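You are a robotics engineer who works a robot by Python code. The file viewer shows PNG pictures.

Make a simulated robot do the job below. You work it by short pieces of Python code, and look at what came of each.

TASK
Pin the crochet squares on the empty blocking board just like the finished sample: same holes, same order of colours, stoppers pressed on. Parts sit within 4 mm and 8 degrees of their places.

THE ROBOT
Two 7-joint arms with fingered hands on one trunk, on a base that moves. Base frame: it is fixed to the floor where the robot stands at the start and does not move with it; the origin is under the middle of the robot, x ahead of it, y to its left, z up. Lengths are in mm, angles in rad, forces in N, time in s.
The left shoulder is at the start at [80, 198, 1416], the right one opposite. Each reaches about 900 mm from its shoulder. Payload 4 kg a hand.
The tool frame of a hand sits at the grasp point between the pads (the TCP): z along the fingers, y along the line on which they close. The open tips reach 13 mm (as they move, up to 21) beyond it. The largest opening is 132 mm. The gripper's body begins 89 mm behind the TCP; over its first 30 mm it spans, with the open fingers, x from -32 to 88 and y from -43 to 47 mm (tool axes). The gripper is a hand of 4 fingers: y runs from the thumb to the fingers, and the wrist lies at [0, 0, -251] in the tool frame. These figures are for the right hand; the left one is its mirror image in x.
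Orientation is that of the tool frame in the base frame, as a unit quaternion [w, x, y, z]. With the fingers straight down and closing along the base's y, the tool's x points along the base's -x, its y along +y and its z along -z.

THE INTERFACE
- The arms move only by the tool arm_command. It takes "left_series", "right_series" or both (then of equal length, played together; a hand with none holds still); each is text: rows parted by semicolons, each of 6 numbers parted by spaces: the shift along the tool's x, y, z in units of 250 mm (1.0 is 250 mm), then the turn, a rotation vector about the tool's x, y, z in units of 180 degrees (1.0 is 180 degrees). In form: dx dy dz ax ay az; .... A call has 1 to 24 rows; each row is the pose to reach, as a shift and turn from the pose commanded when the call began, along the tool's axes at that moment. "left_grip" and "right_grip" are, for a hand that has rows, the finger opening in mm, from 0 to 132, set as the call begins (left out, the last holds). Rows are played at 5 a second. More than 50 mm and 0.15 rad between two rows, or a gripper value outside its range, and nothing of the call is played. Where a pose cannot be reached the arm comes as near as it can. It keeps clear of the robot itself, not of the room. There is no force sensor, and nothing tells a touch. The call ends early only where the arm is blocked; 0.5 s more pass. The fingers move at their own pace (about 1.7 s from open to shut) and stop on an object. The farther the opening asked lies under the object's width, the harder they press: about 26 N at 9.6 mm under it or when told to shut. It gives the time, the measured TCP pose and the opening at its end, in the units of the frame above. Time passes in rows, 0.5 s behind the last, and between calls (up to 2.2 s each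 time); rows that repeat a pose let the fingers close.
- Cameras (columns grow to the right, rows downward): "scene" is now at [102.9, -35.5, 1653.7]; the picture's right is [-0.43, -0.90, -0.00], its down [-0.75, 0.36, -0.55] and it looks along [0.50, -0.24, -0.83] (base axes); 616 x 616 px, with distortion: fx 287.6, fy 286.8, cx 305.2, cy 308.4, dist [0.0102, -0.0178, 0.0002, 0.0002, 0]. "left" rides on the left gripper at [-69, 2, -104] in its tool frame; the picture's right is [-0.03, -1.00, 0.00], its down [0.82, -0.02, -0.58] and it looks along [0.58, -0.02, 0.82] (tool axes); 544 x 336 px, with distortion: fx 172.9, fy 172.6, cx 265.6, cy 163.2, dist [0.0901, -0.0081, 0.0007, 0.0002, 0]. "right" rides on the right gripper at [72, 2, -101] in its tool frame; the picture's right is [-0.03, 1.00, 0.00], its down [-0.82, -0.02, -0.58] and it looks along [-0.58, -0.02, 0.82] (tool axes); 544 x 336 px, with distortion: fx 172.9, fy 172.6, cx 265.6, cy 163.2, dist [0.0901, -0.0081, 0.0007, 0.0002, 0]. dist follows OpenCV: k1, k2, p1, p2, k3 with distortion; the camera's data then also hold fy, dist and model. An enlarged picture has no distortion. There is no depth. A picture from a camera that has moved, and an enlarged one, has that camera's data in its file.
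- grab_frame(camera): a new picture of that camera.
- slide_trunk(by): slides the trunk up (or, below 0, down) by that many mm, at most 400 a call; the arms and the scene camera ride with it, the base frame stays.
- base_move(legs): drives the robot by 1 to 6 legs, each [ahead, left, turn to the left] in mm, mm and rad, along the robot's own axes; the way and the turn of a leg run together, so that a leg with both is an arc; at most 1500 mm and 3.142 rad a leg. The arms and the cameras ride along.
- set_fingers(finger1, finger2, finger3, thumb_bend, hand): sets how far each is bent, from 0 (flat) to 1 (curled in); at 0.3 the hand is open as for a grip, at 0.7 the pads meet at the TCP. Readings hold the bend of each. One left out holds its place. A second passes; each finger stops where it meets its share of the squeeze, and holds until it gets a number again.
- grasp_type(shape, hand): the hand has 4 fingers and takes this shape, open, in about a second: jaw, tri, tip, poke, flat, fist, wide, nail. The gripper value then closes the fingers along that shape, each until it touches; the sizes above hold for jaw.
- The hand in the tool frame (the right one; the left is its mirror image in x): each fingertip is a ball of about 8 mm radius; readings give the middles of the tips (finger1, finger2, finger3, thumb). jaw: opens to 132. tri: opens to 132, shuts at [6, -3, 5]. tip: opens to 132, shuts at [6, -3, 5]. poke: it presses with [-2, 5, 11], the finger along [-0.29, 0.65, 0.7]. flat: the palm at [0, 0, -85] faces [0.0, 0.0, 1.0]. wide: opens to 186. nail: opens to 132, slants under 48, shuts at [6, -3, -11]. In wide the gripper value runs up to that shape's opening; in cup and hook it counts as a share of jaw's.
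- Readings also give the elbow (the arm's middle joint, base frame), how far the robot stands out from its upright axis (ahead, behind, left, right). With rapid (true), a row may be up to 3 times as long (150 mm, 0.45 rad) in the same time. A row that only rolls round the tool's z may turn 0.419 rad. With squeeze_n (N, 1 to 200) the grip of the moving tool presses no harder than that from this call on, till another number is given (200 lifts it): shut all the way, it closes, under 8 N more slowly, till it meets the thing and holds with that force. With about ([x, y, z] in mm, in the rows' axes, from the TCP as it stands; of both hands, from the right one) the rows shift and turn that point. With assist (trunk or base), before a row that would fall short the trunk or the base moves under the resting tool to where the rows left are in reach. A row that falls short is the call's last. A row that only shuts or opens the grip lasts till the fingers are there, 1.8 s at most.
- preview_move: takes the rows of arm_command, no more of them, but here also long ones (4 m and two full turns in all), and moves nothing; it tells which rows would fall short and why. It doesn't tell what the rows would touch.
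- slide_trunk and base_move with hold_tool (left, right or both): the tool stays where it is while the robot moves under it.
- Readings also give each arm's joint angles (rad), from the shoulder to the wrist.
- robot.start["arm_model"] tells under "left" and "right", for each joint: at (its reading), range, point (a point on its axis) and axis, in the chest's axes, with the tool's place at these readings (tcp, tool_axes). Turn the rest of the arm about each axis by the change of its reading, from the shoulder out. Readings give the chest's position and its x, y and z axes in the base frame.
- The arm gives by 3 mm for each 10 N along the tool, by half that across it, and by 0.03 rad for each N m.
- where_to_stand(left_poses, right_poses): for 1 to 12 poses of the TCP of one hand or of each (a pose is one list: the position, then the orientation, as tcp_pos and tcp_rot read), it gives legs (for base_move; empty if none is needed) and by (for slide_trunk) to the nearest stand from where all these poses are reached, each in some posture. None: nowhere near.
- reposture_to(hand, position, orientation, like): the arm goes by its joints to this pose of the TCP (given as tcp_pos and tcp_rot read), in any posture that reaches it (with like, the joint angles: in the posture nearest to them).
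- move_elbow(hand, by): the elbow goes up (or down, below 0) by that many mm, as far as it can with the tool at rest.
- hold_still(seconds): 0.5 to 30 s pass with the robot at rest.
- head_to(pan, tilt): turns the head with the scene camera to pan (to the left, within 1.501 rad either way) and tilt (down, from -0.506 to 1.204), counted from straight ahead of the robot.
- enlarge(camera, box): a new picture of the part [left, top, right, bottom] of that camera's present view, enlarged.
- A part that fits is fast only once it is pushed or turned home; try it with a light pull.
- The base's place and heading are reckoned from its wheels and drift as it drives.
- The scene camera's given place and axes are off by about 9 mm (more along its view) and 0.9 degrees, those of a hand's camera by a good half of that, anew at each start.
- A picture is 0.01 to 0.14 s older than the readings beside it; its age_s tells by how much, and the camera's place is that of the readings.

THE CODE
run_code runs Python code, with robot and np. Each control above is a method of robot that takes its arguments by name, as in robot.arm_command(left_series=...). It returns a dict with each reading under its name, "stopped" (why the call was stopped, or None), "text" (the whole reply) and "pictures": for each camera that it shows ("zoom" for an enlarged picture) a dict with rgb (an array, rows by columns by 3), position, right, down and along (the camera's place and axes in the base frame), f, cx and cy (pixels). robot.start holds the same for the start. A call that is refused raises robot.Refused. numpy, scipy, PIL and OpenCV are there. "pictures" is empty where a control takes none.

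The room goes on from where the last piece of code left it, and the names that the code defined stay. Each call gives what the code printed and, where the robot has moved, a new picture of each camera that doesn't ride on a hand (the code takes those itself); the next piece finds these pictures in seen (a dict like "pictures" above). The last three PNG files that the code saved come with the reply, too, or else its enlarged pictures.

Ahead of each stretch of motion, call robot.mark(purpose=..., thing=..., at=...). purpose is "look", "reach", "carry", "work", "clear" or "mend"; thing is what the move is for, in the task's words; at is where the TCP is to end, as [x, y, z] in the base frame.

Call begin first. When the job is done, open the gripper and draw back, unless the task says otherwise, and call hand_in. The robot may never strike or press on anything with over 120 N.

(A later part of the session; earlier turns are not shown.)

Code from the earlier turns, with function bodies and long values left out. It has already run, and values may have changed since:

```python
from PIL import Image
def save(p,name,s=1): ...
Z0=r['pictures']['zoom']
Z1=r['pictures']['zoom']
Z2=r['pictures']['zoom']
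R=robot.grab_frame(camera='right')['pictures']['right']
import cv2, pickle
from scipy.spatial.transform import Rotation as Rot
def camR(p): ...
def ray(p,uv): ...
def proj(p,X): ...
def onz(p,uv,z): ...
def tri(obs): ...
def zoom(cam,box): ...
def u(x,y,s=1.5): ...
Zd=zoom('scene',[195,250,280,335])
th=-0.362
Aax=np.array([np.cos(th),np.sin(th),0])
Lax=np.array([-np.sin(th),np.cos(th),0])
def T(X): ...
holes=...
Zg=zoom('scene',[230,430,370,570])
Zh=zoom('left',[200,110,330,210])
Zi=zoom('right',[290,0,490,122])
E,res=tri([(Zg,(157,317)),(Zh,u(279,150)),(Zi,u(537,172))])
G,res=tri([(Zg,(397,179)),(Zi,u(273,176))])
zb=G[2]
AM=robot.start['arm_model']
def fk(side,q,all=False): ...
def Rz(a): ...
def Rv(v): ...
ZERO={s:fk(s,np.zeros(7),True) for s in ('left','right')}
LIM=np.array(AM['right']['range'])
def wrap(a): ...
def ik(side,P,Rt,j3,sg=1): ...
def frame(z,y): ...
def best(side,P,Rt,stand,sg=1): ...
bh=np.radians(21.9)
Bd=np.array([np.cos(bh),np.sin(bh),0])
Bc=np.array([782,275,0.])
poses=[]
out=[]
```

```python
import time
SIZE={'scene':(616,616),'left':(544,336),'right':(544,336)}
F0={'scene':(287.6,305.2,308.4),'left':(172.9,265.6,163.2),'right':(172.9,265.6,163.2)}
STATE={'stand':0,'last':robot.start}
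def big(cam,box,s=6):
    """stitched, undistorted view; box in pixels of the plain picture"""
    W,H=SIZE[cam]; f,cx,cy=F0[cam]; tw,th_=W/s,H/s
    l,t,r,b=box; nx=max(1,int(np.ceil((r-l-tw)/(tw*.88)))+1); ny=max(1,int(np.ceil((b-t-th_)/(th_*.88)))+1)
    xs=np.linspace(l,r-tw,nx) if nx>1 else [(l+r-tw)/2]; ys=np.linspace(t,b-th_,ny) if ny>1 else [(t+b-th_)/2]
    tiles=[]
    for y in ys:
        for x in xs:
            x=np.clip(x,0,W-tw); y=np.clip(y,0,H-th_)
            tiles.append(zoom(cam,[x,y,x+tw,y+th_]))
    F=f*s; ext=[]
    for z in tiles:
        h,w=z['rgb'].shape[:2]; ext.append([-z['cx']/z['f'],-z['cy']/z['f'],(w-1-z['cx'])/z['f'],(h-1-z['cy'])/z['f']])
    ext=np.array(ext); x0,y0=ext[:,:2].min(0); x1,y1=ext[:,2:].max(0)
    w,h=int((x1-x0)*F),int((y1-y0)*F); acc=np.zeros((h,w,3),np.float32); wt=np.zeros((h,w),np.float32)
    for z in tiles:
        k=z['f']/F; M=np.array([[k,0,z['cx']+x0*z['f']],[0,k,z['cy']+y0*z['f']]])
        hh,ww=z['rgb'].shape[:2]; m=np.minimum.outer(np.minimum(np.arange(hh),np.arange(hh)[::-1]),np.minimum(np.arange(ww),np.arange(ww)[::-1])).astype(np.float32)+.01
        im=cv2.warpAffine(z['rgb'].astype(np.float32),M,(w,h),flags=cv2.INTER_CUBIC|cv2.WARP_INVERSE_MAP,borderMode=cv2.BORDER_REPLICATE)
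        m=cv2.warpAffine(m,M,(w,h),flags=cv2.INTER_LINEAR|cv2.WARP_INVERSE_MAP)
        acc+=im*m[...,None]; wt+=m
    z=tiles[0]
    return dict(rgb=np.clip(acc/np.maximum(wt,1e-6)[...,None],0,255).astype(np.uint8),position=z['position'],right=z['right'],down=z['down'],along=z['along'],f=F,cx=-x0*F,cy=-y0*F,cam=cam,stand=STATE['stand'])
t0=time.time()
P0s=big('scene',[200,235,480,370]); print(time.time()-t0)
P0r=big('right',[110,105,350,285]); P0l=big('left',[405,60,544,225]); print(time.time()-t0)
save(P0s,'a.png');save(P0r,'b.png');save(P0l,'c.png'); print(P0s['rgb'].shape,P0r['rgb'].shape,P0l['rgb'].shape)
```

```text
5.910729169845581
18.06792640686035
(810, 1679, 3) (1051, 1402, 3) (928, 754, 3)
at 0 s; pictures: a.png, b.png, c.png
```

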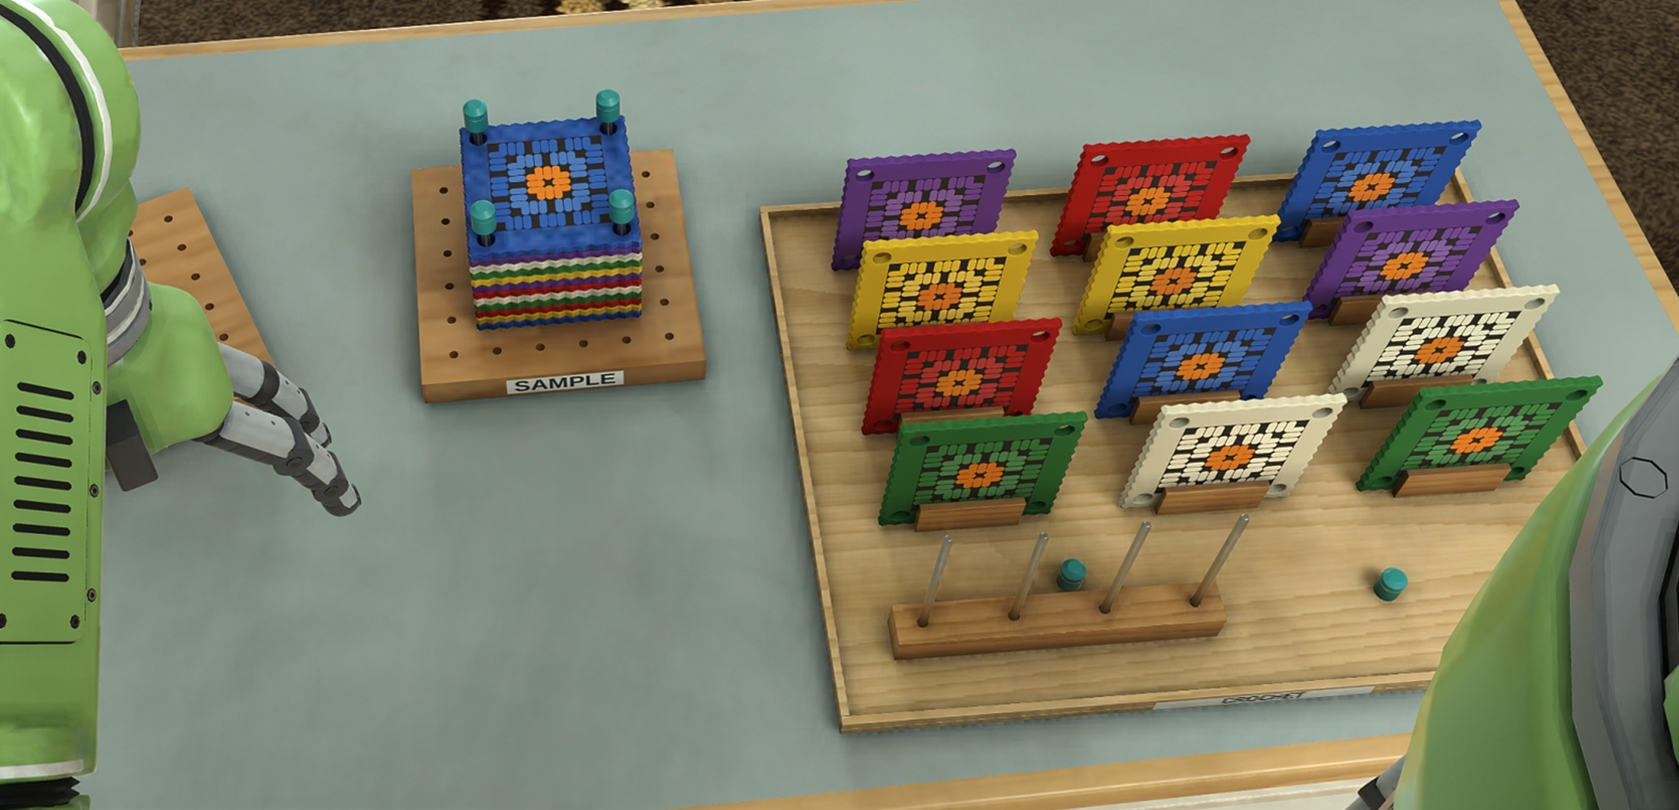

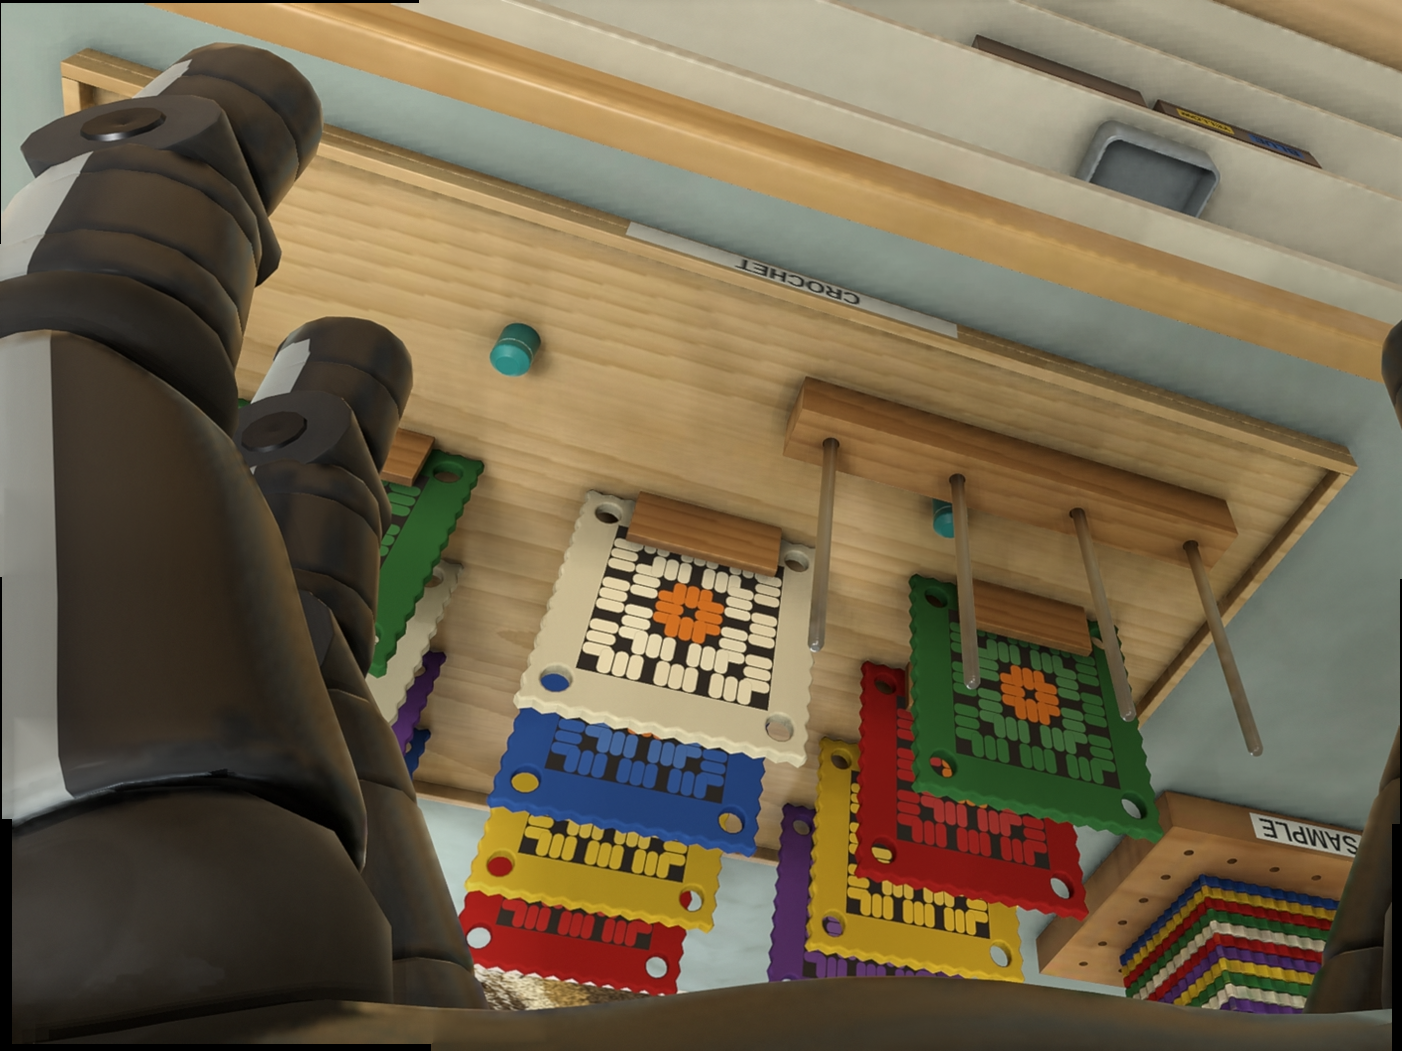

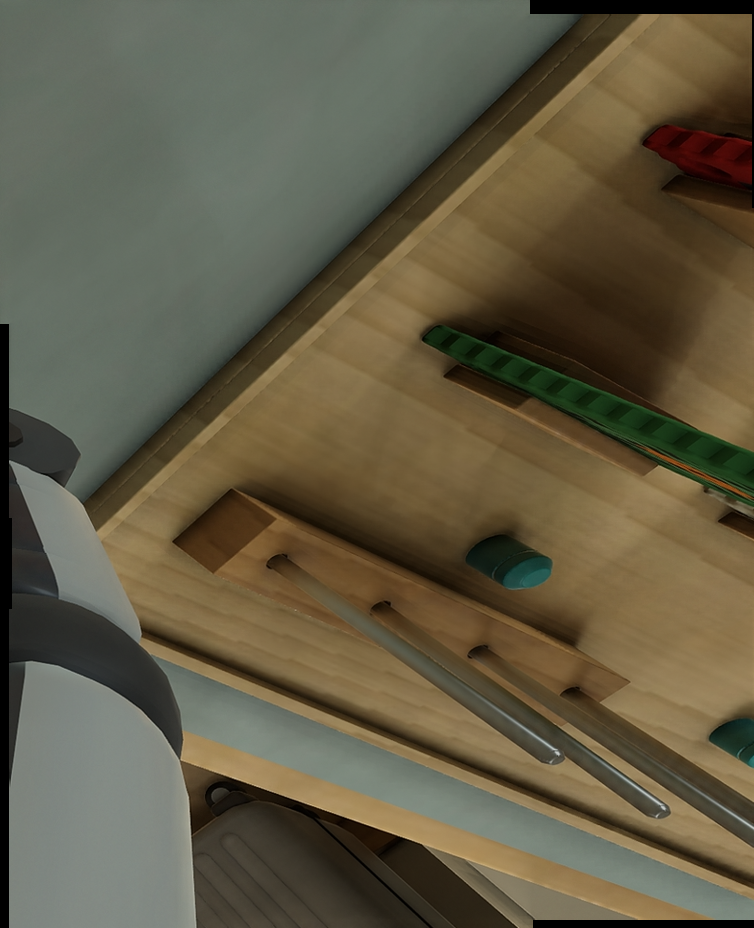

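```python
psi=np.radians(33)
Bl=np.array([-Bd[1],Bd[0],0])
def vert(camdir):  # tool down, tool x toward camdir (rad)
    x=np.array([np.cos(camdir),np.sin(camdir),0]); z=np.array([0,0,-1.]); return np.array([x,np.cross(z,x),z]).T
for lb in (110,140,170):
  for zs in (1340,1370,1414):
    ms=[]
    for l_ in (-193,-343):
        for z_ in (900,950):
            Rt=vert(np.radians(-150)); ms.append(best('right',np.array([517,l_,z_])-18*Rt[:,0],Rt,(152,lb,psi,zs))[0])
    for s1,s2 in ((1,1),(1,-1)):
        for z_ in (875,950):
            Rt=vert(np.radians(-68)); ms.append(best('right',Bc+40*s1*Bd+40*s2*Bl+[0,0,z_]-18*Rt[:,0],Rt,(152,lb,psi,zs))[0])
    print(lb,zs,np.round(ms,2))
# left hand resting pose
CL=np.array([-69,2,-104.]); CLR=np.array([[-0.03,-1,0],[.82,-.02,-.58],[.58,-.02,.82]]).T
rng=np.random.default_rng(0); cand=[]
tgt=Bc+[0,0,860]
for i in range(4000):
    hd=np.radians(rng.uniform(-75,-50)); el=np.radians(rng.uniform(32,50)); D=rng.uniform(320,380)
    c=np.array([np.cos(hd)*np.cos(el),np.sin(hd)*np.cos(el),-np.sin(el)]); C=tgt-D*c
    off=np.radians(rng.uniform(15,35)); roll=rng.uniform(-np.pi,np.pi)
    up=np.array([0,0,1.])-c*c[2];up/=np.linalg.norm(up); e=Rv(c*roll)@up
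    z=c*np.cos(off)-e*np.sin(off); x=c*np.sin(off)+e*np.cos(off); Rt=np.array([x,np.cross(z,x),z]).T
    P=C-Rt@CL
    tips=np.array([P+Rt@[sx*18,sy*74,5] for sx in(1,-1) for sy in (1,-1)])
    dmin=np.linalg.norm(tips[:,:2]-Bc[:2],axis=1).min()
    if dmin<170 or tips[:,2].min()<900: continue
    m1,q1=best('left',P,Rt,(152,140,psi,1350)); m2,q2=best('left',P,Rt,(152,-55,psi,1335))
    if min(m1,m2)<.25: continue
    cand.append((np.abs(q1-AM['left']['at']).sum(),dmin,D,np.degrees([hd,el,off,roll]),P,Rt,q1,q2))
cand.sort(key=lambda t:t[0])
for c in cand[:12]: print(round(c[0],2),round(c[1]),round(c[2]),c[3],c[4],c[6],c[7])
```

```text
110 1340 [0.32 0.11 0.3  0.25 0.49 0.62 0.62 0.59]
110 1370 [0.38 0.26 0.3  0.3  0.39 0.62 0.54 0.62]
110 1414 [ 0.54  0.37  0.3   0.3  -1.    0.49  0.36  0.62]
140 1340 [0.33 0.11 0.26 0.26 0.62 0.57 0.62 0.59]
140 1370 [0.45 0.34 0.26 0.26 0.57 0.64 0.62 0.64]
140 1414 [0.52 0.45 0.26 0.26 0.39 0.62 0.44 0.62]
170 1340 [0.34 0.11 0.22 0.22 0.65 0.57 0.72 0.52]
170 1370 [0.45 0.34 0.22 0.22 0.62 0.61 0.62 0.63]
170 1414 [0.45 0.45 0.22 0.22 0.51 0.65 0.61 0.73]
4.07 172 366 [-66.25  38.42  34.23  16.97] [ 707.85  449.28 1009.15] [-0.29  0.53  0.62  0.77  2.72  2.11 -0.74] [ 0.01  1.24 -0.07  0.5   2.88  1.89 -0.98]
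4.15 174 372 [-52.83  39.5   33.4   14.6 ] [ 668.77  427.4  1017.58] [-0.34  0.27  0.86  0.92  2.59  2.22 -0.49] [-0.    0.74  0.39  0.81  2.66  2.21 -0.81]
4.16 174 356 [-60.13  33.9   30.16  12.96] [688.93 437.66 995.18] [-0.25  0.41  0.62  0.9   2.85  2.11 -0.59] [ 0.06  1.02  0.16  0.51  2.97  1.97 -0.89]
4.18 177 366 [-60.72  32.12  34.57  32.35] [684.21 455.21 987.77] [-0.23  0.24  0.62  1.13  2.92  1.93 -0.78] [ 0.09  0.71  0.39  0.71  3.05  1.87 -1.11]
4.24 177 366 [-50.41  38.85  33.48   9.92] [ 664.08  420.65 1011.59] [-0.34  0.26  0.86  0.9   2.59  2.24 -0.39] [-0.01  0.74  0.39  0.81  2.65  2.24 -0.72]
4.29 188 380 [-50.58  35.94  33.09  16.07] [ 652.81  434.74 1010.84] [-0.29  0.16  0.86  1.05  2.66  2.19 -0.48] [ 0.05  0.58  0.62  0.71  2.78  2.13 -0.79]
4.32 171 379 [-56.14  47.13  34.09   1.99] [ 687.05  420.17 1045.29] [-0.4   0.58  0.86  0.49  2.42  2.33 -0.43] [-0.09  1.12  0.16  0.55  2.49  2.25 -0.7 ]
4.32 178 370 [-53.05  42.38  34.45  -1.3 ] [ 673.75  422.16 1024.  ] [-0.35  0.47  0.86  0.6   2.51  2.32 -0.35] [-0.04  1.05  0.16  0.62  2.56  2.27 -0.64]
4.4 174 355 [-50.2   39.11  33.95   4.02] [ 668.82  414.06 1004.85] [-0.35  0.32  0.86  0.78  2.6   2.23 -0.3 ] [-0.03  0.8   0.39  0.67  2.65  2.21 -0.62]
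4.4 193 371 [-51.19  36.48  33.85   3.23] [ 659.19  430.95 1006.12] [-0.29  0.29  0.86  0.83  2.64  2.26 -0.36] [ 0.03  0.82  0.39  0.63  2.71  2.21 -0.67]
4.42 170 348 [-58.56  34.84  26.61   4.42] [ 691.32  424.91 1000.48] [-0.25  0.46  0.62  0.82  2.89  2.14 -0.46] [ 0.05  1.21 -0.07  0.5   2.99  1.99 -0.76]
4.5 179 361 [-55.76  34.22  23.04  -2.79] [ 680.92  429.01 1012.69] [-0.2   0.45  0.62  0.85  2.93  2.21 -0.36] [ 0.09  1.24 -0.07  0.44  3.03  2.03 -0.67]
at 0 s; pictures: none, as the robot has not moved
```

```python
def leg(d,t):
    V=np.eye(2) if abs(t)<1e-6 else np.array([[np.sin(t),-(1-np.cos(t))],[1-np.cos(t),np.sin(t)]])/t
    return list(map(float,np.linalg.solve(V,d)))+[float(t)]
def upd(r,show=False):
    STATE['last']=r
    if show or r['stopped']: print(r['text'])
    return r
d=(150*Aax+140*Lax)[:2]; t=psi+th
print(leg(d,t))
robot.mark(purpose='reach',thing='pins',at=[460,-349,1009])
r=upd(robot.base_move(legs=[leg(d,t)]),True); STATE['stand']=1
L=robot.grab_frame(camera='left')['pictures']['left'];R=robot.grab_frame(camera='right')['pictures']['right']
save(L,'L.png',2);save(R,'R.png',2)
```

```text
[197.4575787713332, 57.19683926088103, 0.2139586531581288]
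time: 2.3
left_tcp_pos: [707.0, 174.0, 1008.4]
left_tcp_rot: [-0.003, -0.106, 0.994, 0.0]
left_gripper_width: 131.9
left_shape: jaw
left_bend: [0.3, 0.3, 0.3, 0.3]
left_fingertips: [[-17.9, 74.0, 5.0], [18.8, 73.9, 4.6], [17.7, -73.6, 5.1], [-17.1, -74.2, 4.8]]
left_joint angles: [-0.442, 0.417, 0.309, 1.299, 1.958, 2.738, -2.311]
left_elbow: [421.2, 239.1, 1159.8]
right_tcp_pos: [454.5, -348.9, 1009.9]
right_tcp_rot: [-0.003, -0.106, 0.994, 0.001]
right_gripper_width: 132.1
right_shape: jaw
right_bend: [0.3, 0.3, 0.3, 0.3]
right_fingertips: [[18.6, 74.5, 4.7], [-17.4, 74.7, 5.3], [-18.3, -74.4, 5.1], [17.7, -74.3, 4.7]]
right_joint angles: [1.25, -0.799, 1.337, 1.445, 2.059, 2.621, -0.761]
right_elbow: [301.6, -95.1, 1174.2]
trunk travel left (down, up): [-825.0, 15.0]
robot x, y, heading: [185.1, 77.0, 0.215]
stands out: [627.0, 275.0, 288.0, 556.0]
chest position: [188.1, 77.1, 1415.4]
chest axes: [[0.9775, 0.2108, -0.0036], [-0.2108, 0.9775, 0.0003], [0.0036, 0.0004, 1.0]]
head pan, tilt: [-0.449, 0.983]
at 2 s; pictures: scene, L.png, R.png
```

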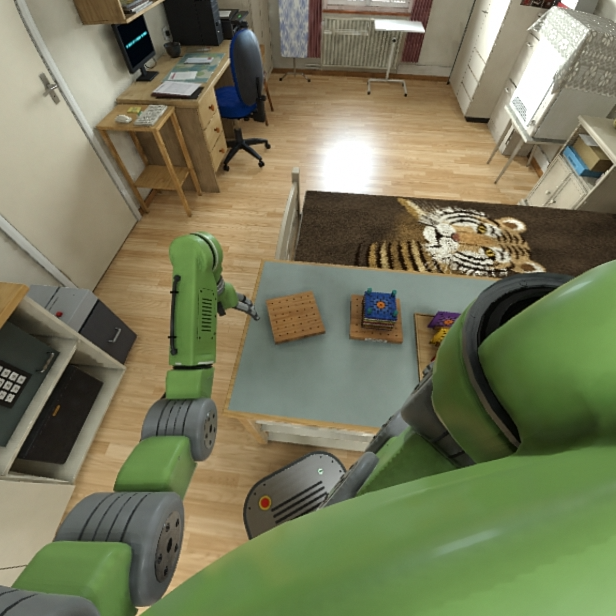

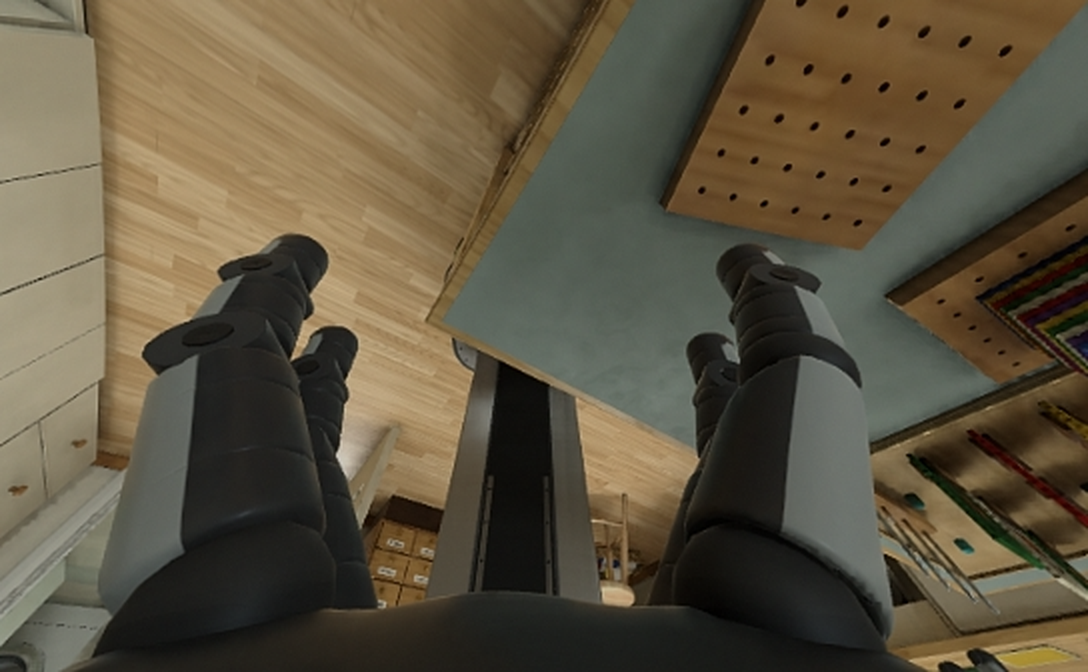

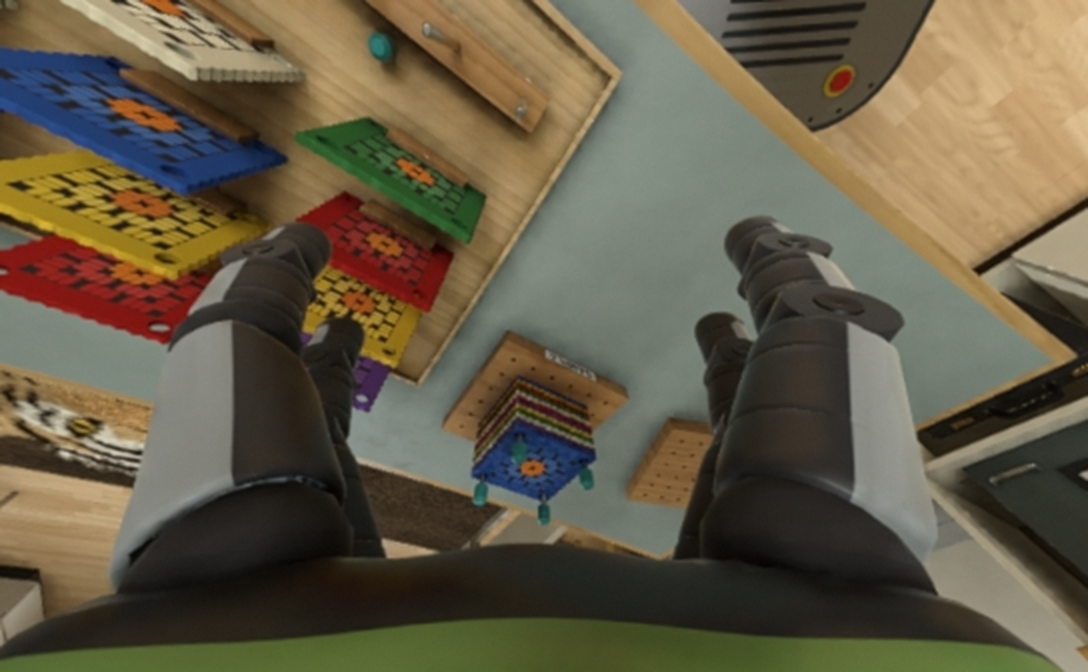

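```python
P1s=big('scene',[255,275,470,380]); P1l=big('left',[320,0,544,310]); P1r=big('right',[0,0,365,270])
save(P1s,'a.png');save(P1l,'b.png');save(P1r,'c.png'); print(P1s['rgb'].shape,P1l['rgb'].shape,P1r['rgb'].shape)
```

```text
(629, 1289, 3) (1745, 1201, 3) (1552, 2032, 3)
at 2 s; pictures: a.png, b.png
```

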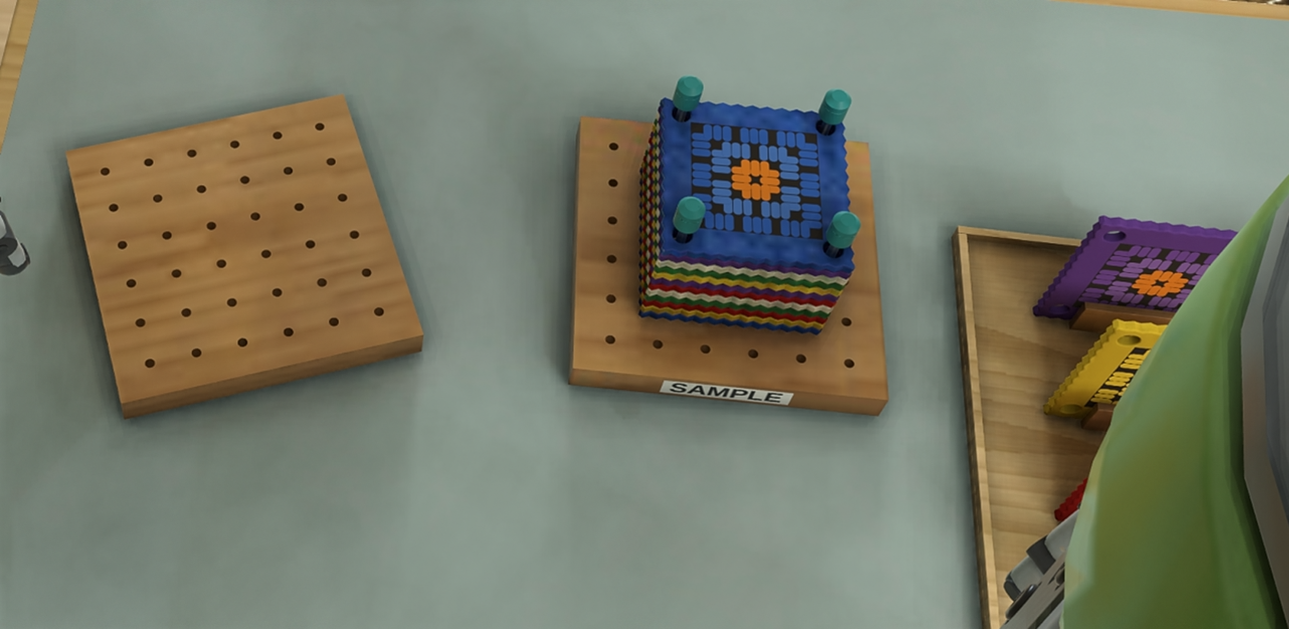

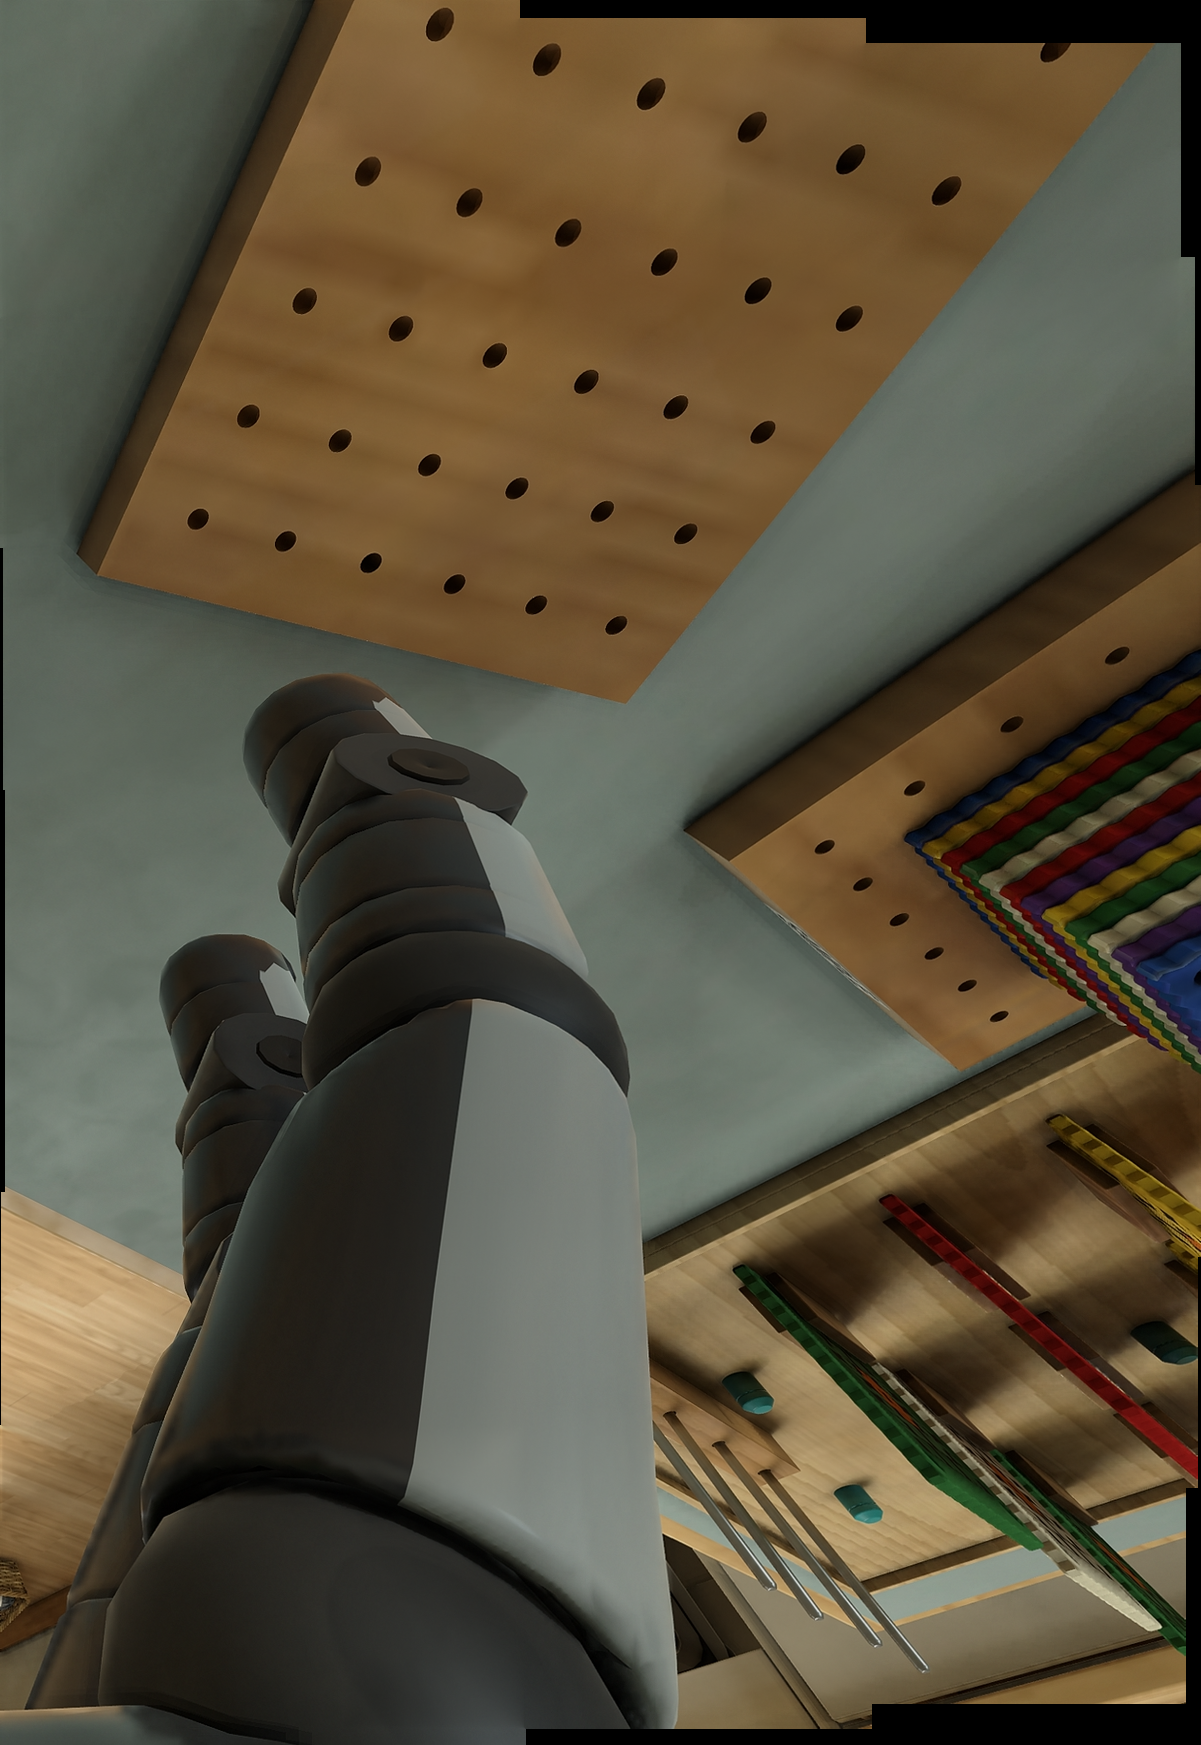

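View /workdir/runs/start0/c.png

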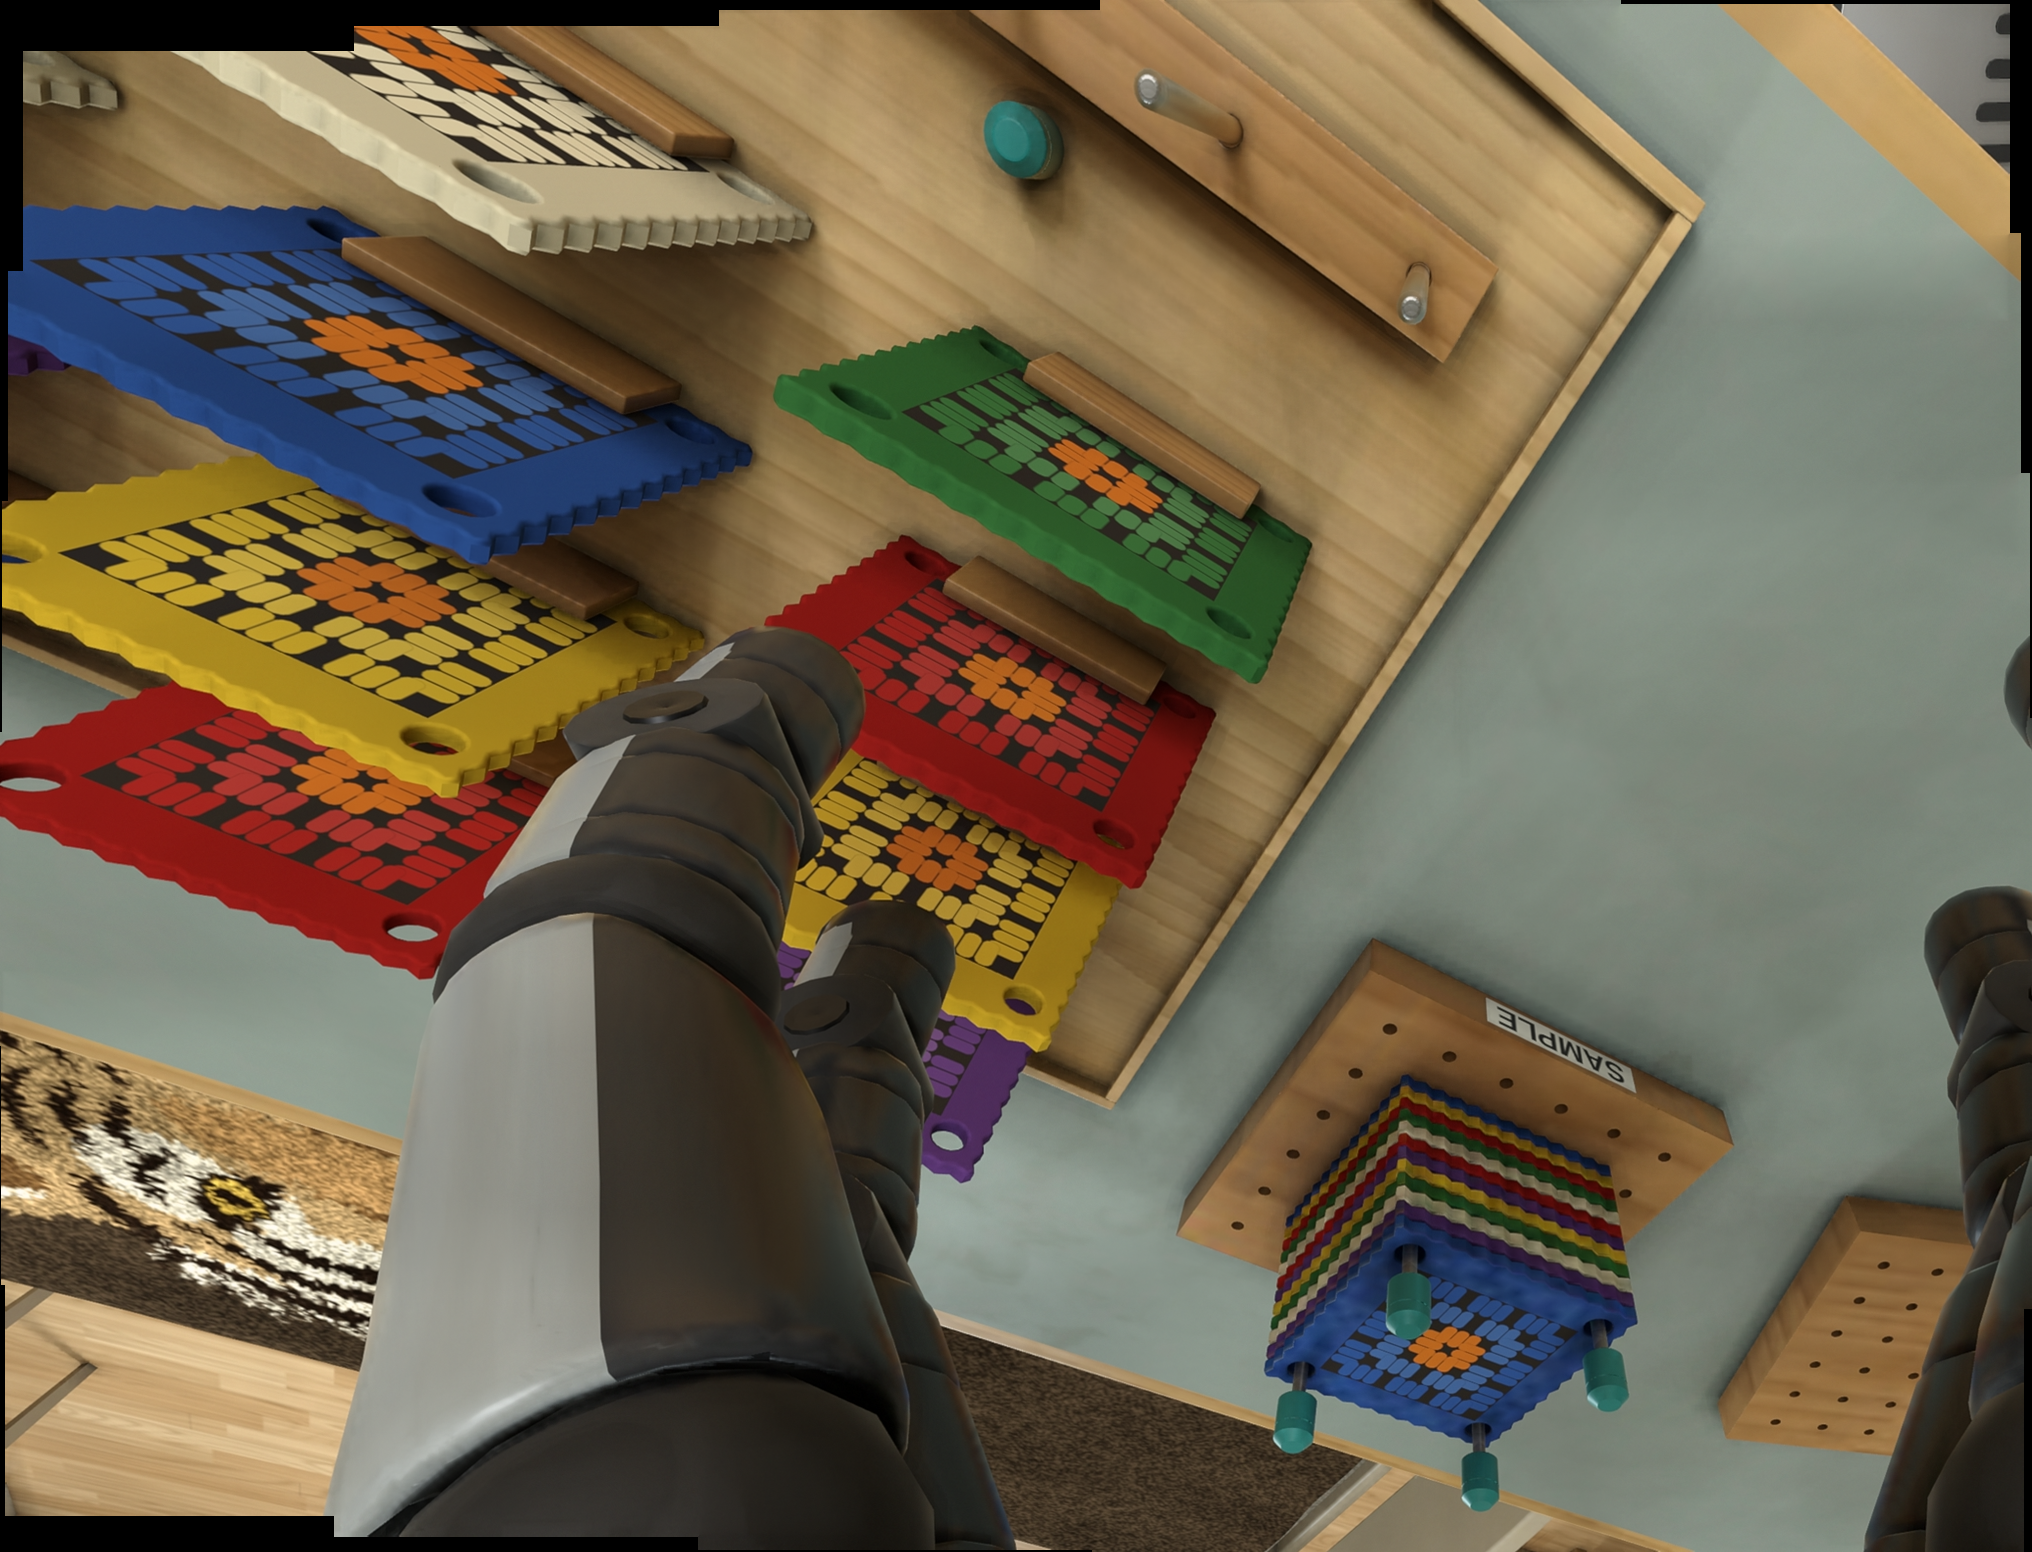

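```python
from scipy import ndimage as ndi
from PIL import ImageDraw
def blob(p,uv,rad,ch=0,frac=.62):
    im=p['rgb']; x,y=int(round(uv[0])),int(round(uv[1])); r=int(rad*2.2+3)
    if x-r<0 or y-r<0 or x+r>=im.shape[1] or y+r>=im.shape[0]: return None
    w=cv2.GaussianBlur(im[y-r:y+r+1,x-r:x+r+1].astype(np.float32),(0,0),.7); g=w[...,ch]
    yy,xx=np.mgrid[-r:r+1,-r:r+1]
    bg=np.median(g); lab,n=ndi.label(g<bg*frac)
    if n==0: return None
    bestk=None
    for k in range(1,n+1):
        m=lab==k; c=np.array([xx[m].mean(),yy[m].mean()])
        if m.sum()>.8*rad*rad and (bestk is None or np.linalg.norm(c)<bestk[0]): bestk=(np.linalg.norm(c),m,c)
    if bestk is None or bestk[0]>rad*1.2: return None
    m=ndi.binary_fill_holes(bestk[1])
    if m[0].any() or m[-1].any() or m[:,0].any() or m[:,-1].any(): return None
    ring=ndi.binary_dilation(m,iterations=5)&~ndi.binary_dilation(m,iterations=2); c=np.median(w[ring],0)
    if not(c[0]>c[1]*1.15 and c[1]>c[2]*1.2) or g[ring].std()>.12*c[0]: return None
    core=ndi.binary_erosion(m,iterations=1); ed=ndi.binary_dilation(m,iterations=2)
    lo=np.median(g[m]); a=np.where(core,1,np.clip((c[0]*.92-g)/(c[0]*.92-max(lo,c[0]*.45)),0,1))*ed
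    return np.array([x+(a*xx).sum()/a.sum(),y+(a*yy).sum()/a.sum()]),a.sum()
OBS=[]  # (pic,name,uv,sigma)
def grid(p,nm,corr,add=True):
    ij=np.array([c[0] for c in corr],float);uv=np.array([c[1] for c in corr],float)
    Hh,_=cv2.findHomography(ij,uv,0); res={}
    for it in range(2):
        res={}
        for i in range(6):
            for j in range(6):
                q=cv2.perspectiveTransform(np.array([[[i,j],[i+.11,j],[i,j+.11]]],float),Hh)[0]
                rad=max(np.linalg.norm(q[1]-q[0]),np.linalg.norm(q[2]-q[0])); b=blob(p,q[0],rad)
                if b is not None: res[(i,j)]=b[0]
        if len(res)>=8:
            H2,_=cv2.findHomography(np.array(list(res),float),np.array(list(res.values())),cv2.RANSAC,1.5)
            if H2 is not None: Hh=H2
    e={k:np.linalg.norm(cv2.perspectiveTransform(np.array([[k]],float),Hh)[0,0]-v) for k,v in res.items()}
    res={k:v for k,v in res.items() if e[k]<1.5}
    print(nm,len(res),'holes, rms',np.sqrt(np.mean([e[k]**2 for k in res])))
    if add:
        for k,v in res.items(): OBS.append((p,(nm,)+k,v,.6))
    return res
# i: row away from the robot, j: column to the left
grid(P1s,'B',[((0,0),(379,311)),((0,5),(150,363)),((5,5),(105,171)),((5,0),(319,126))])
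grid(P1s,'S',[((0,0),(849,363)),((0,5),(610,339)),((5,5),(613,146)),((1,0),(846,321))])
grid(P1l,'B',[((0,0),(616,625)),((0,5),(198,519)),((4,5),(440,24)),((4,0),(946,190))])
grid(P1l,'S',[((0,0),(999,1016)),((0,5),(824,846)),((3,5),(1117,655)),((1,5),(914,788)),((0,2),(934,953))][:1]+[((0,5),(824,846)),((3,5),(1117,655)),((1,0),(1063,972))],add=False)
grid(P1r,'S',[((0,0),(1390,1029)),((0,5),(1664,1157)),((5,0),(1238,1225)),((1,5),(1626,1193))])
grid(P1r,'B',[((0,0),(1884,1265)),((0,1),(1937,1272)),((5,0),(1775,1421)),((5,2),(1869,1432))])
grid(P0s,'S',[((0,0),(669,336)),((0,5),(454,354)),((5,5),(443,190)),((5,0),(646,174))])
def addb(p,nm,lst,rad):
    for k,uv in lst:
        b=blob(p,uv,rad)
        if b is None: print('miss',k); continue
        OBS.append((p,(nm,)+k,b[0],.6))
addb(P1l,'S',[((0,0),(999,1016)),((0,1),(967,985)),((0,2),(934,953)),((0,3),(899,919)),((0,4),(862,884)),((0,5),(824,846)),((1,5),(914,788)),((2,5),(1012,724)),((3,5),(1117,655))],10)
addb(P0s,'B',[((5,0),(168,218)),((4,0),(182,247)),((3,0),(196,276)),((2,0),(210,306))],4.5)
addb(P0r,'S',[((0,0),(1188,852)),((0,1),(1232,860)),((0,2),(1276,868)),((0,3),(1320,876)),((1,0),(1164,877)),((2,0),(1142,900)),((3,0),(1122,922)),((4,0),(1102,944)),((5,0),(1083,964))],5)
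def crop(p,c,r,s=4):
    x,y=int(round(c[0])),int(round(c[1])); im=Image.fromarray(p['rgb']).crop((x-r,y-r,x+r+1,y+r+1)).resize(((2*r+1)*s,)*2,Image.BICUBIC)
    return im,(x-r,y-r)
def sheet(items,name,r=20,s=5,n=6):
    W=(2*r+1)*s; out=Image.new('RGB',(W*min(n,len(items)),W*((len(items)+n-1)//n)))
    for k,(p,c,lab) in enumerate(items):
        im,o=crop(p,c,r,s); d=ImageDraw.Draw(im); X=(c[0]-o[0]+.5)*s; Y=(c[1]-o[1]+.5)*s
        for a,b in ((-9,-3),(3,9)): d.line([X+a,Y,X+b,Y],fill=(255,0,255)); d.line([X,Y+a,X,Y+b],fill=(255,0,255))
        d.text((2,2),str(lab),fill=(255,255,255)); out.paste(im,(k%n*W,k//n*W))
    out.save(name)
MAN=[(P0s,'pt1',(947.5,538.5)),(P0s,'pt2',(1043.5,535.5)),(P0s,'pt3',(1146,524.5)),(P0s,'pt4',(1245,517.5)),
(P0r,'pt1',(1256.5,750)),(P0r,'pt2',(1129,716)),(P0r,'pt3',(972,684)),(P0r,'pt4',(816,647)),
(P0l,'pt1',(556,758)),(P0l,'pt2',(661,812)),(P1r,'pt1',(1412,309)),(P1r,'pt2',(1147,87)),
(P1l,'pt1',(771,1587)),(P1l,'pt2',(818,1617)),(P1l,'pt3',(877,1644)),(P1l,'pt4',(924,1669)),
(P0s,'trFL',(839.5,716.5)),(P0r,'trFL',(1356,466.5)),(P1r,'trFL',(1704,205)),(P0s,'trBL',(760,208)),(P1s,'trBL',(958,226.5)),(P1r,'trBL',(1112,1107)),
(P0s,'st1',(1072.5,568.5)),(P0l,'st1',(533,574)),(P1r,'st1',(1011,139)),(P1l,'st1',(762,1406)),(P0s,'st2',(1393,578)),(P0r,'st2',(511.5,359)),(P1l,'st2',(872,1517))]
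sheet([(p,c,n) for p,n,c in MAN],'a.png')
```

```text
B 36 holes, rms 0.06997606589289863
S 12 holes, rms 0.1012243303792259
B 29 holes, rms 0.07189630532056121
S 3 holes, rms 0.5628678418041375
S 12 holes, rms 0.10799887957956919
B 15 holes, rms 0.07129406315186966
S 16 holes, rms 0.10404830325718072
miss (0, 3)
miss (3, 0)
miss (4, 0)
miss (5, 0)
at 2 s; pictures: a.png
```

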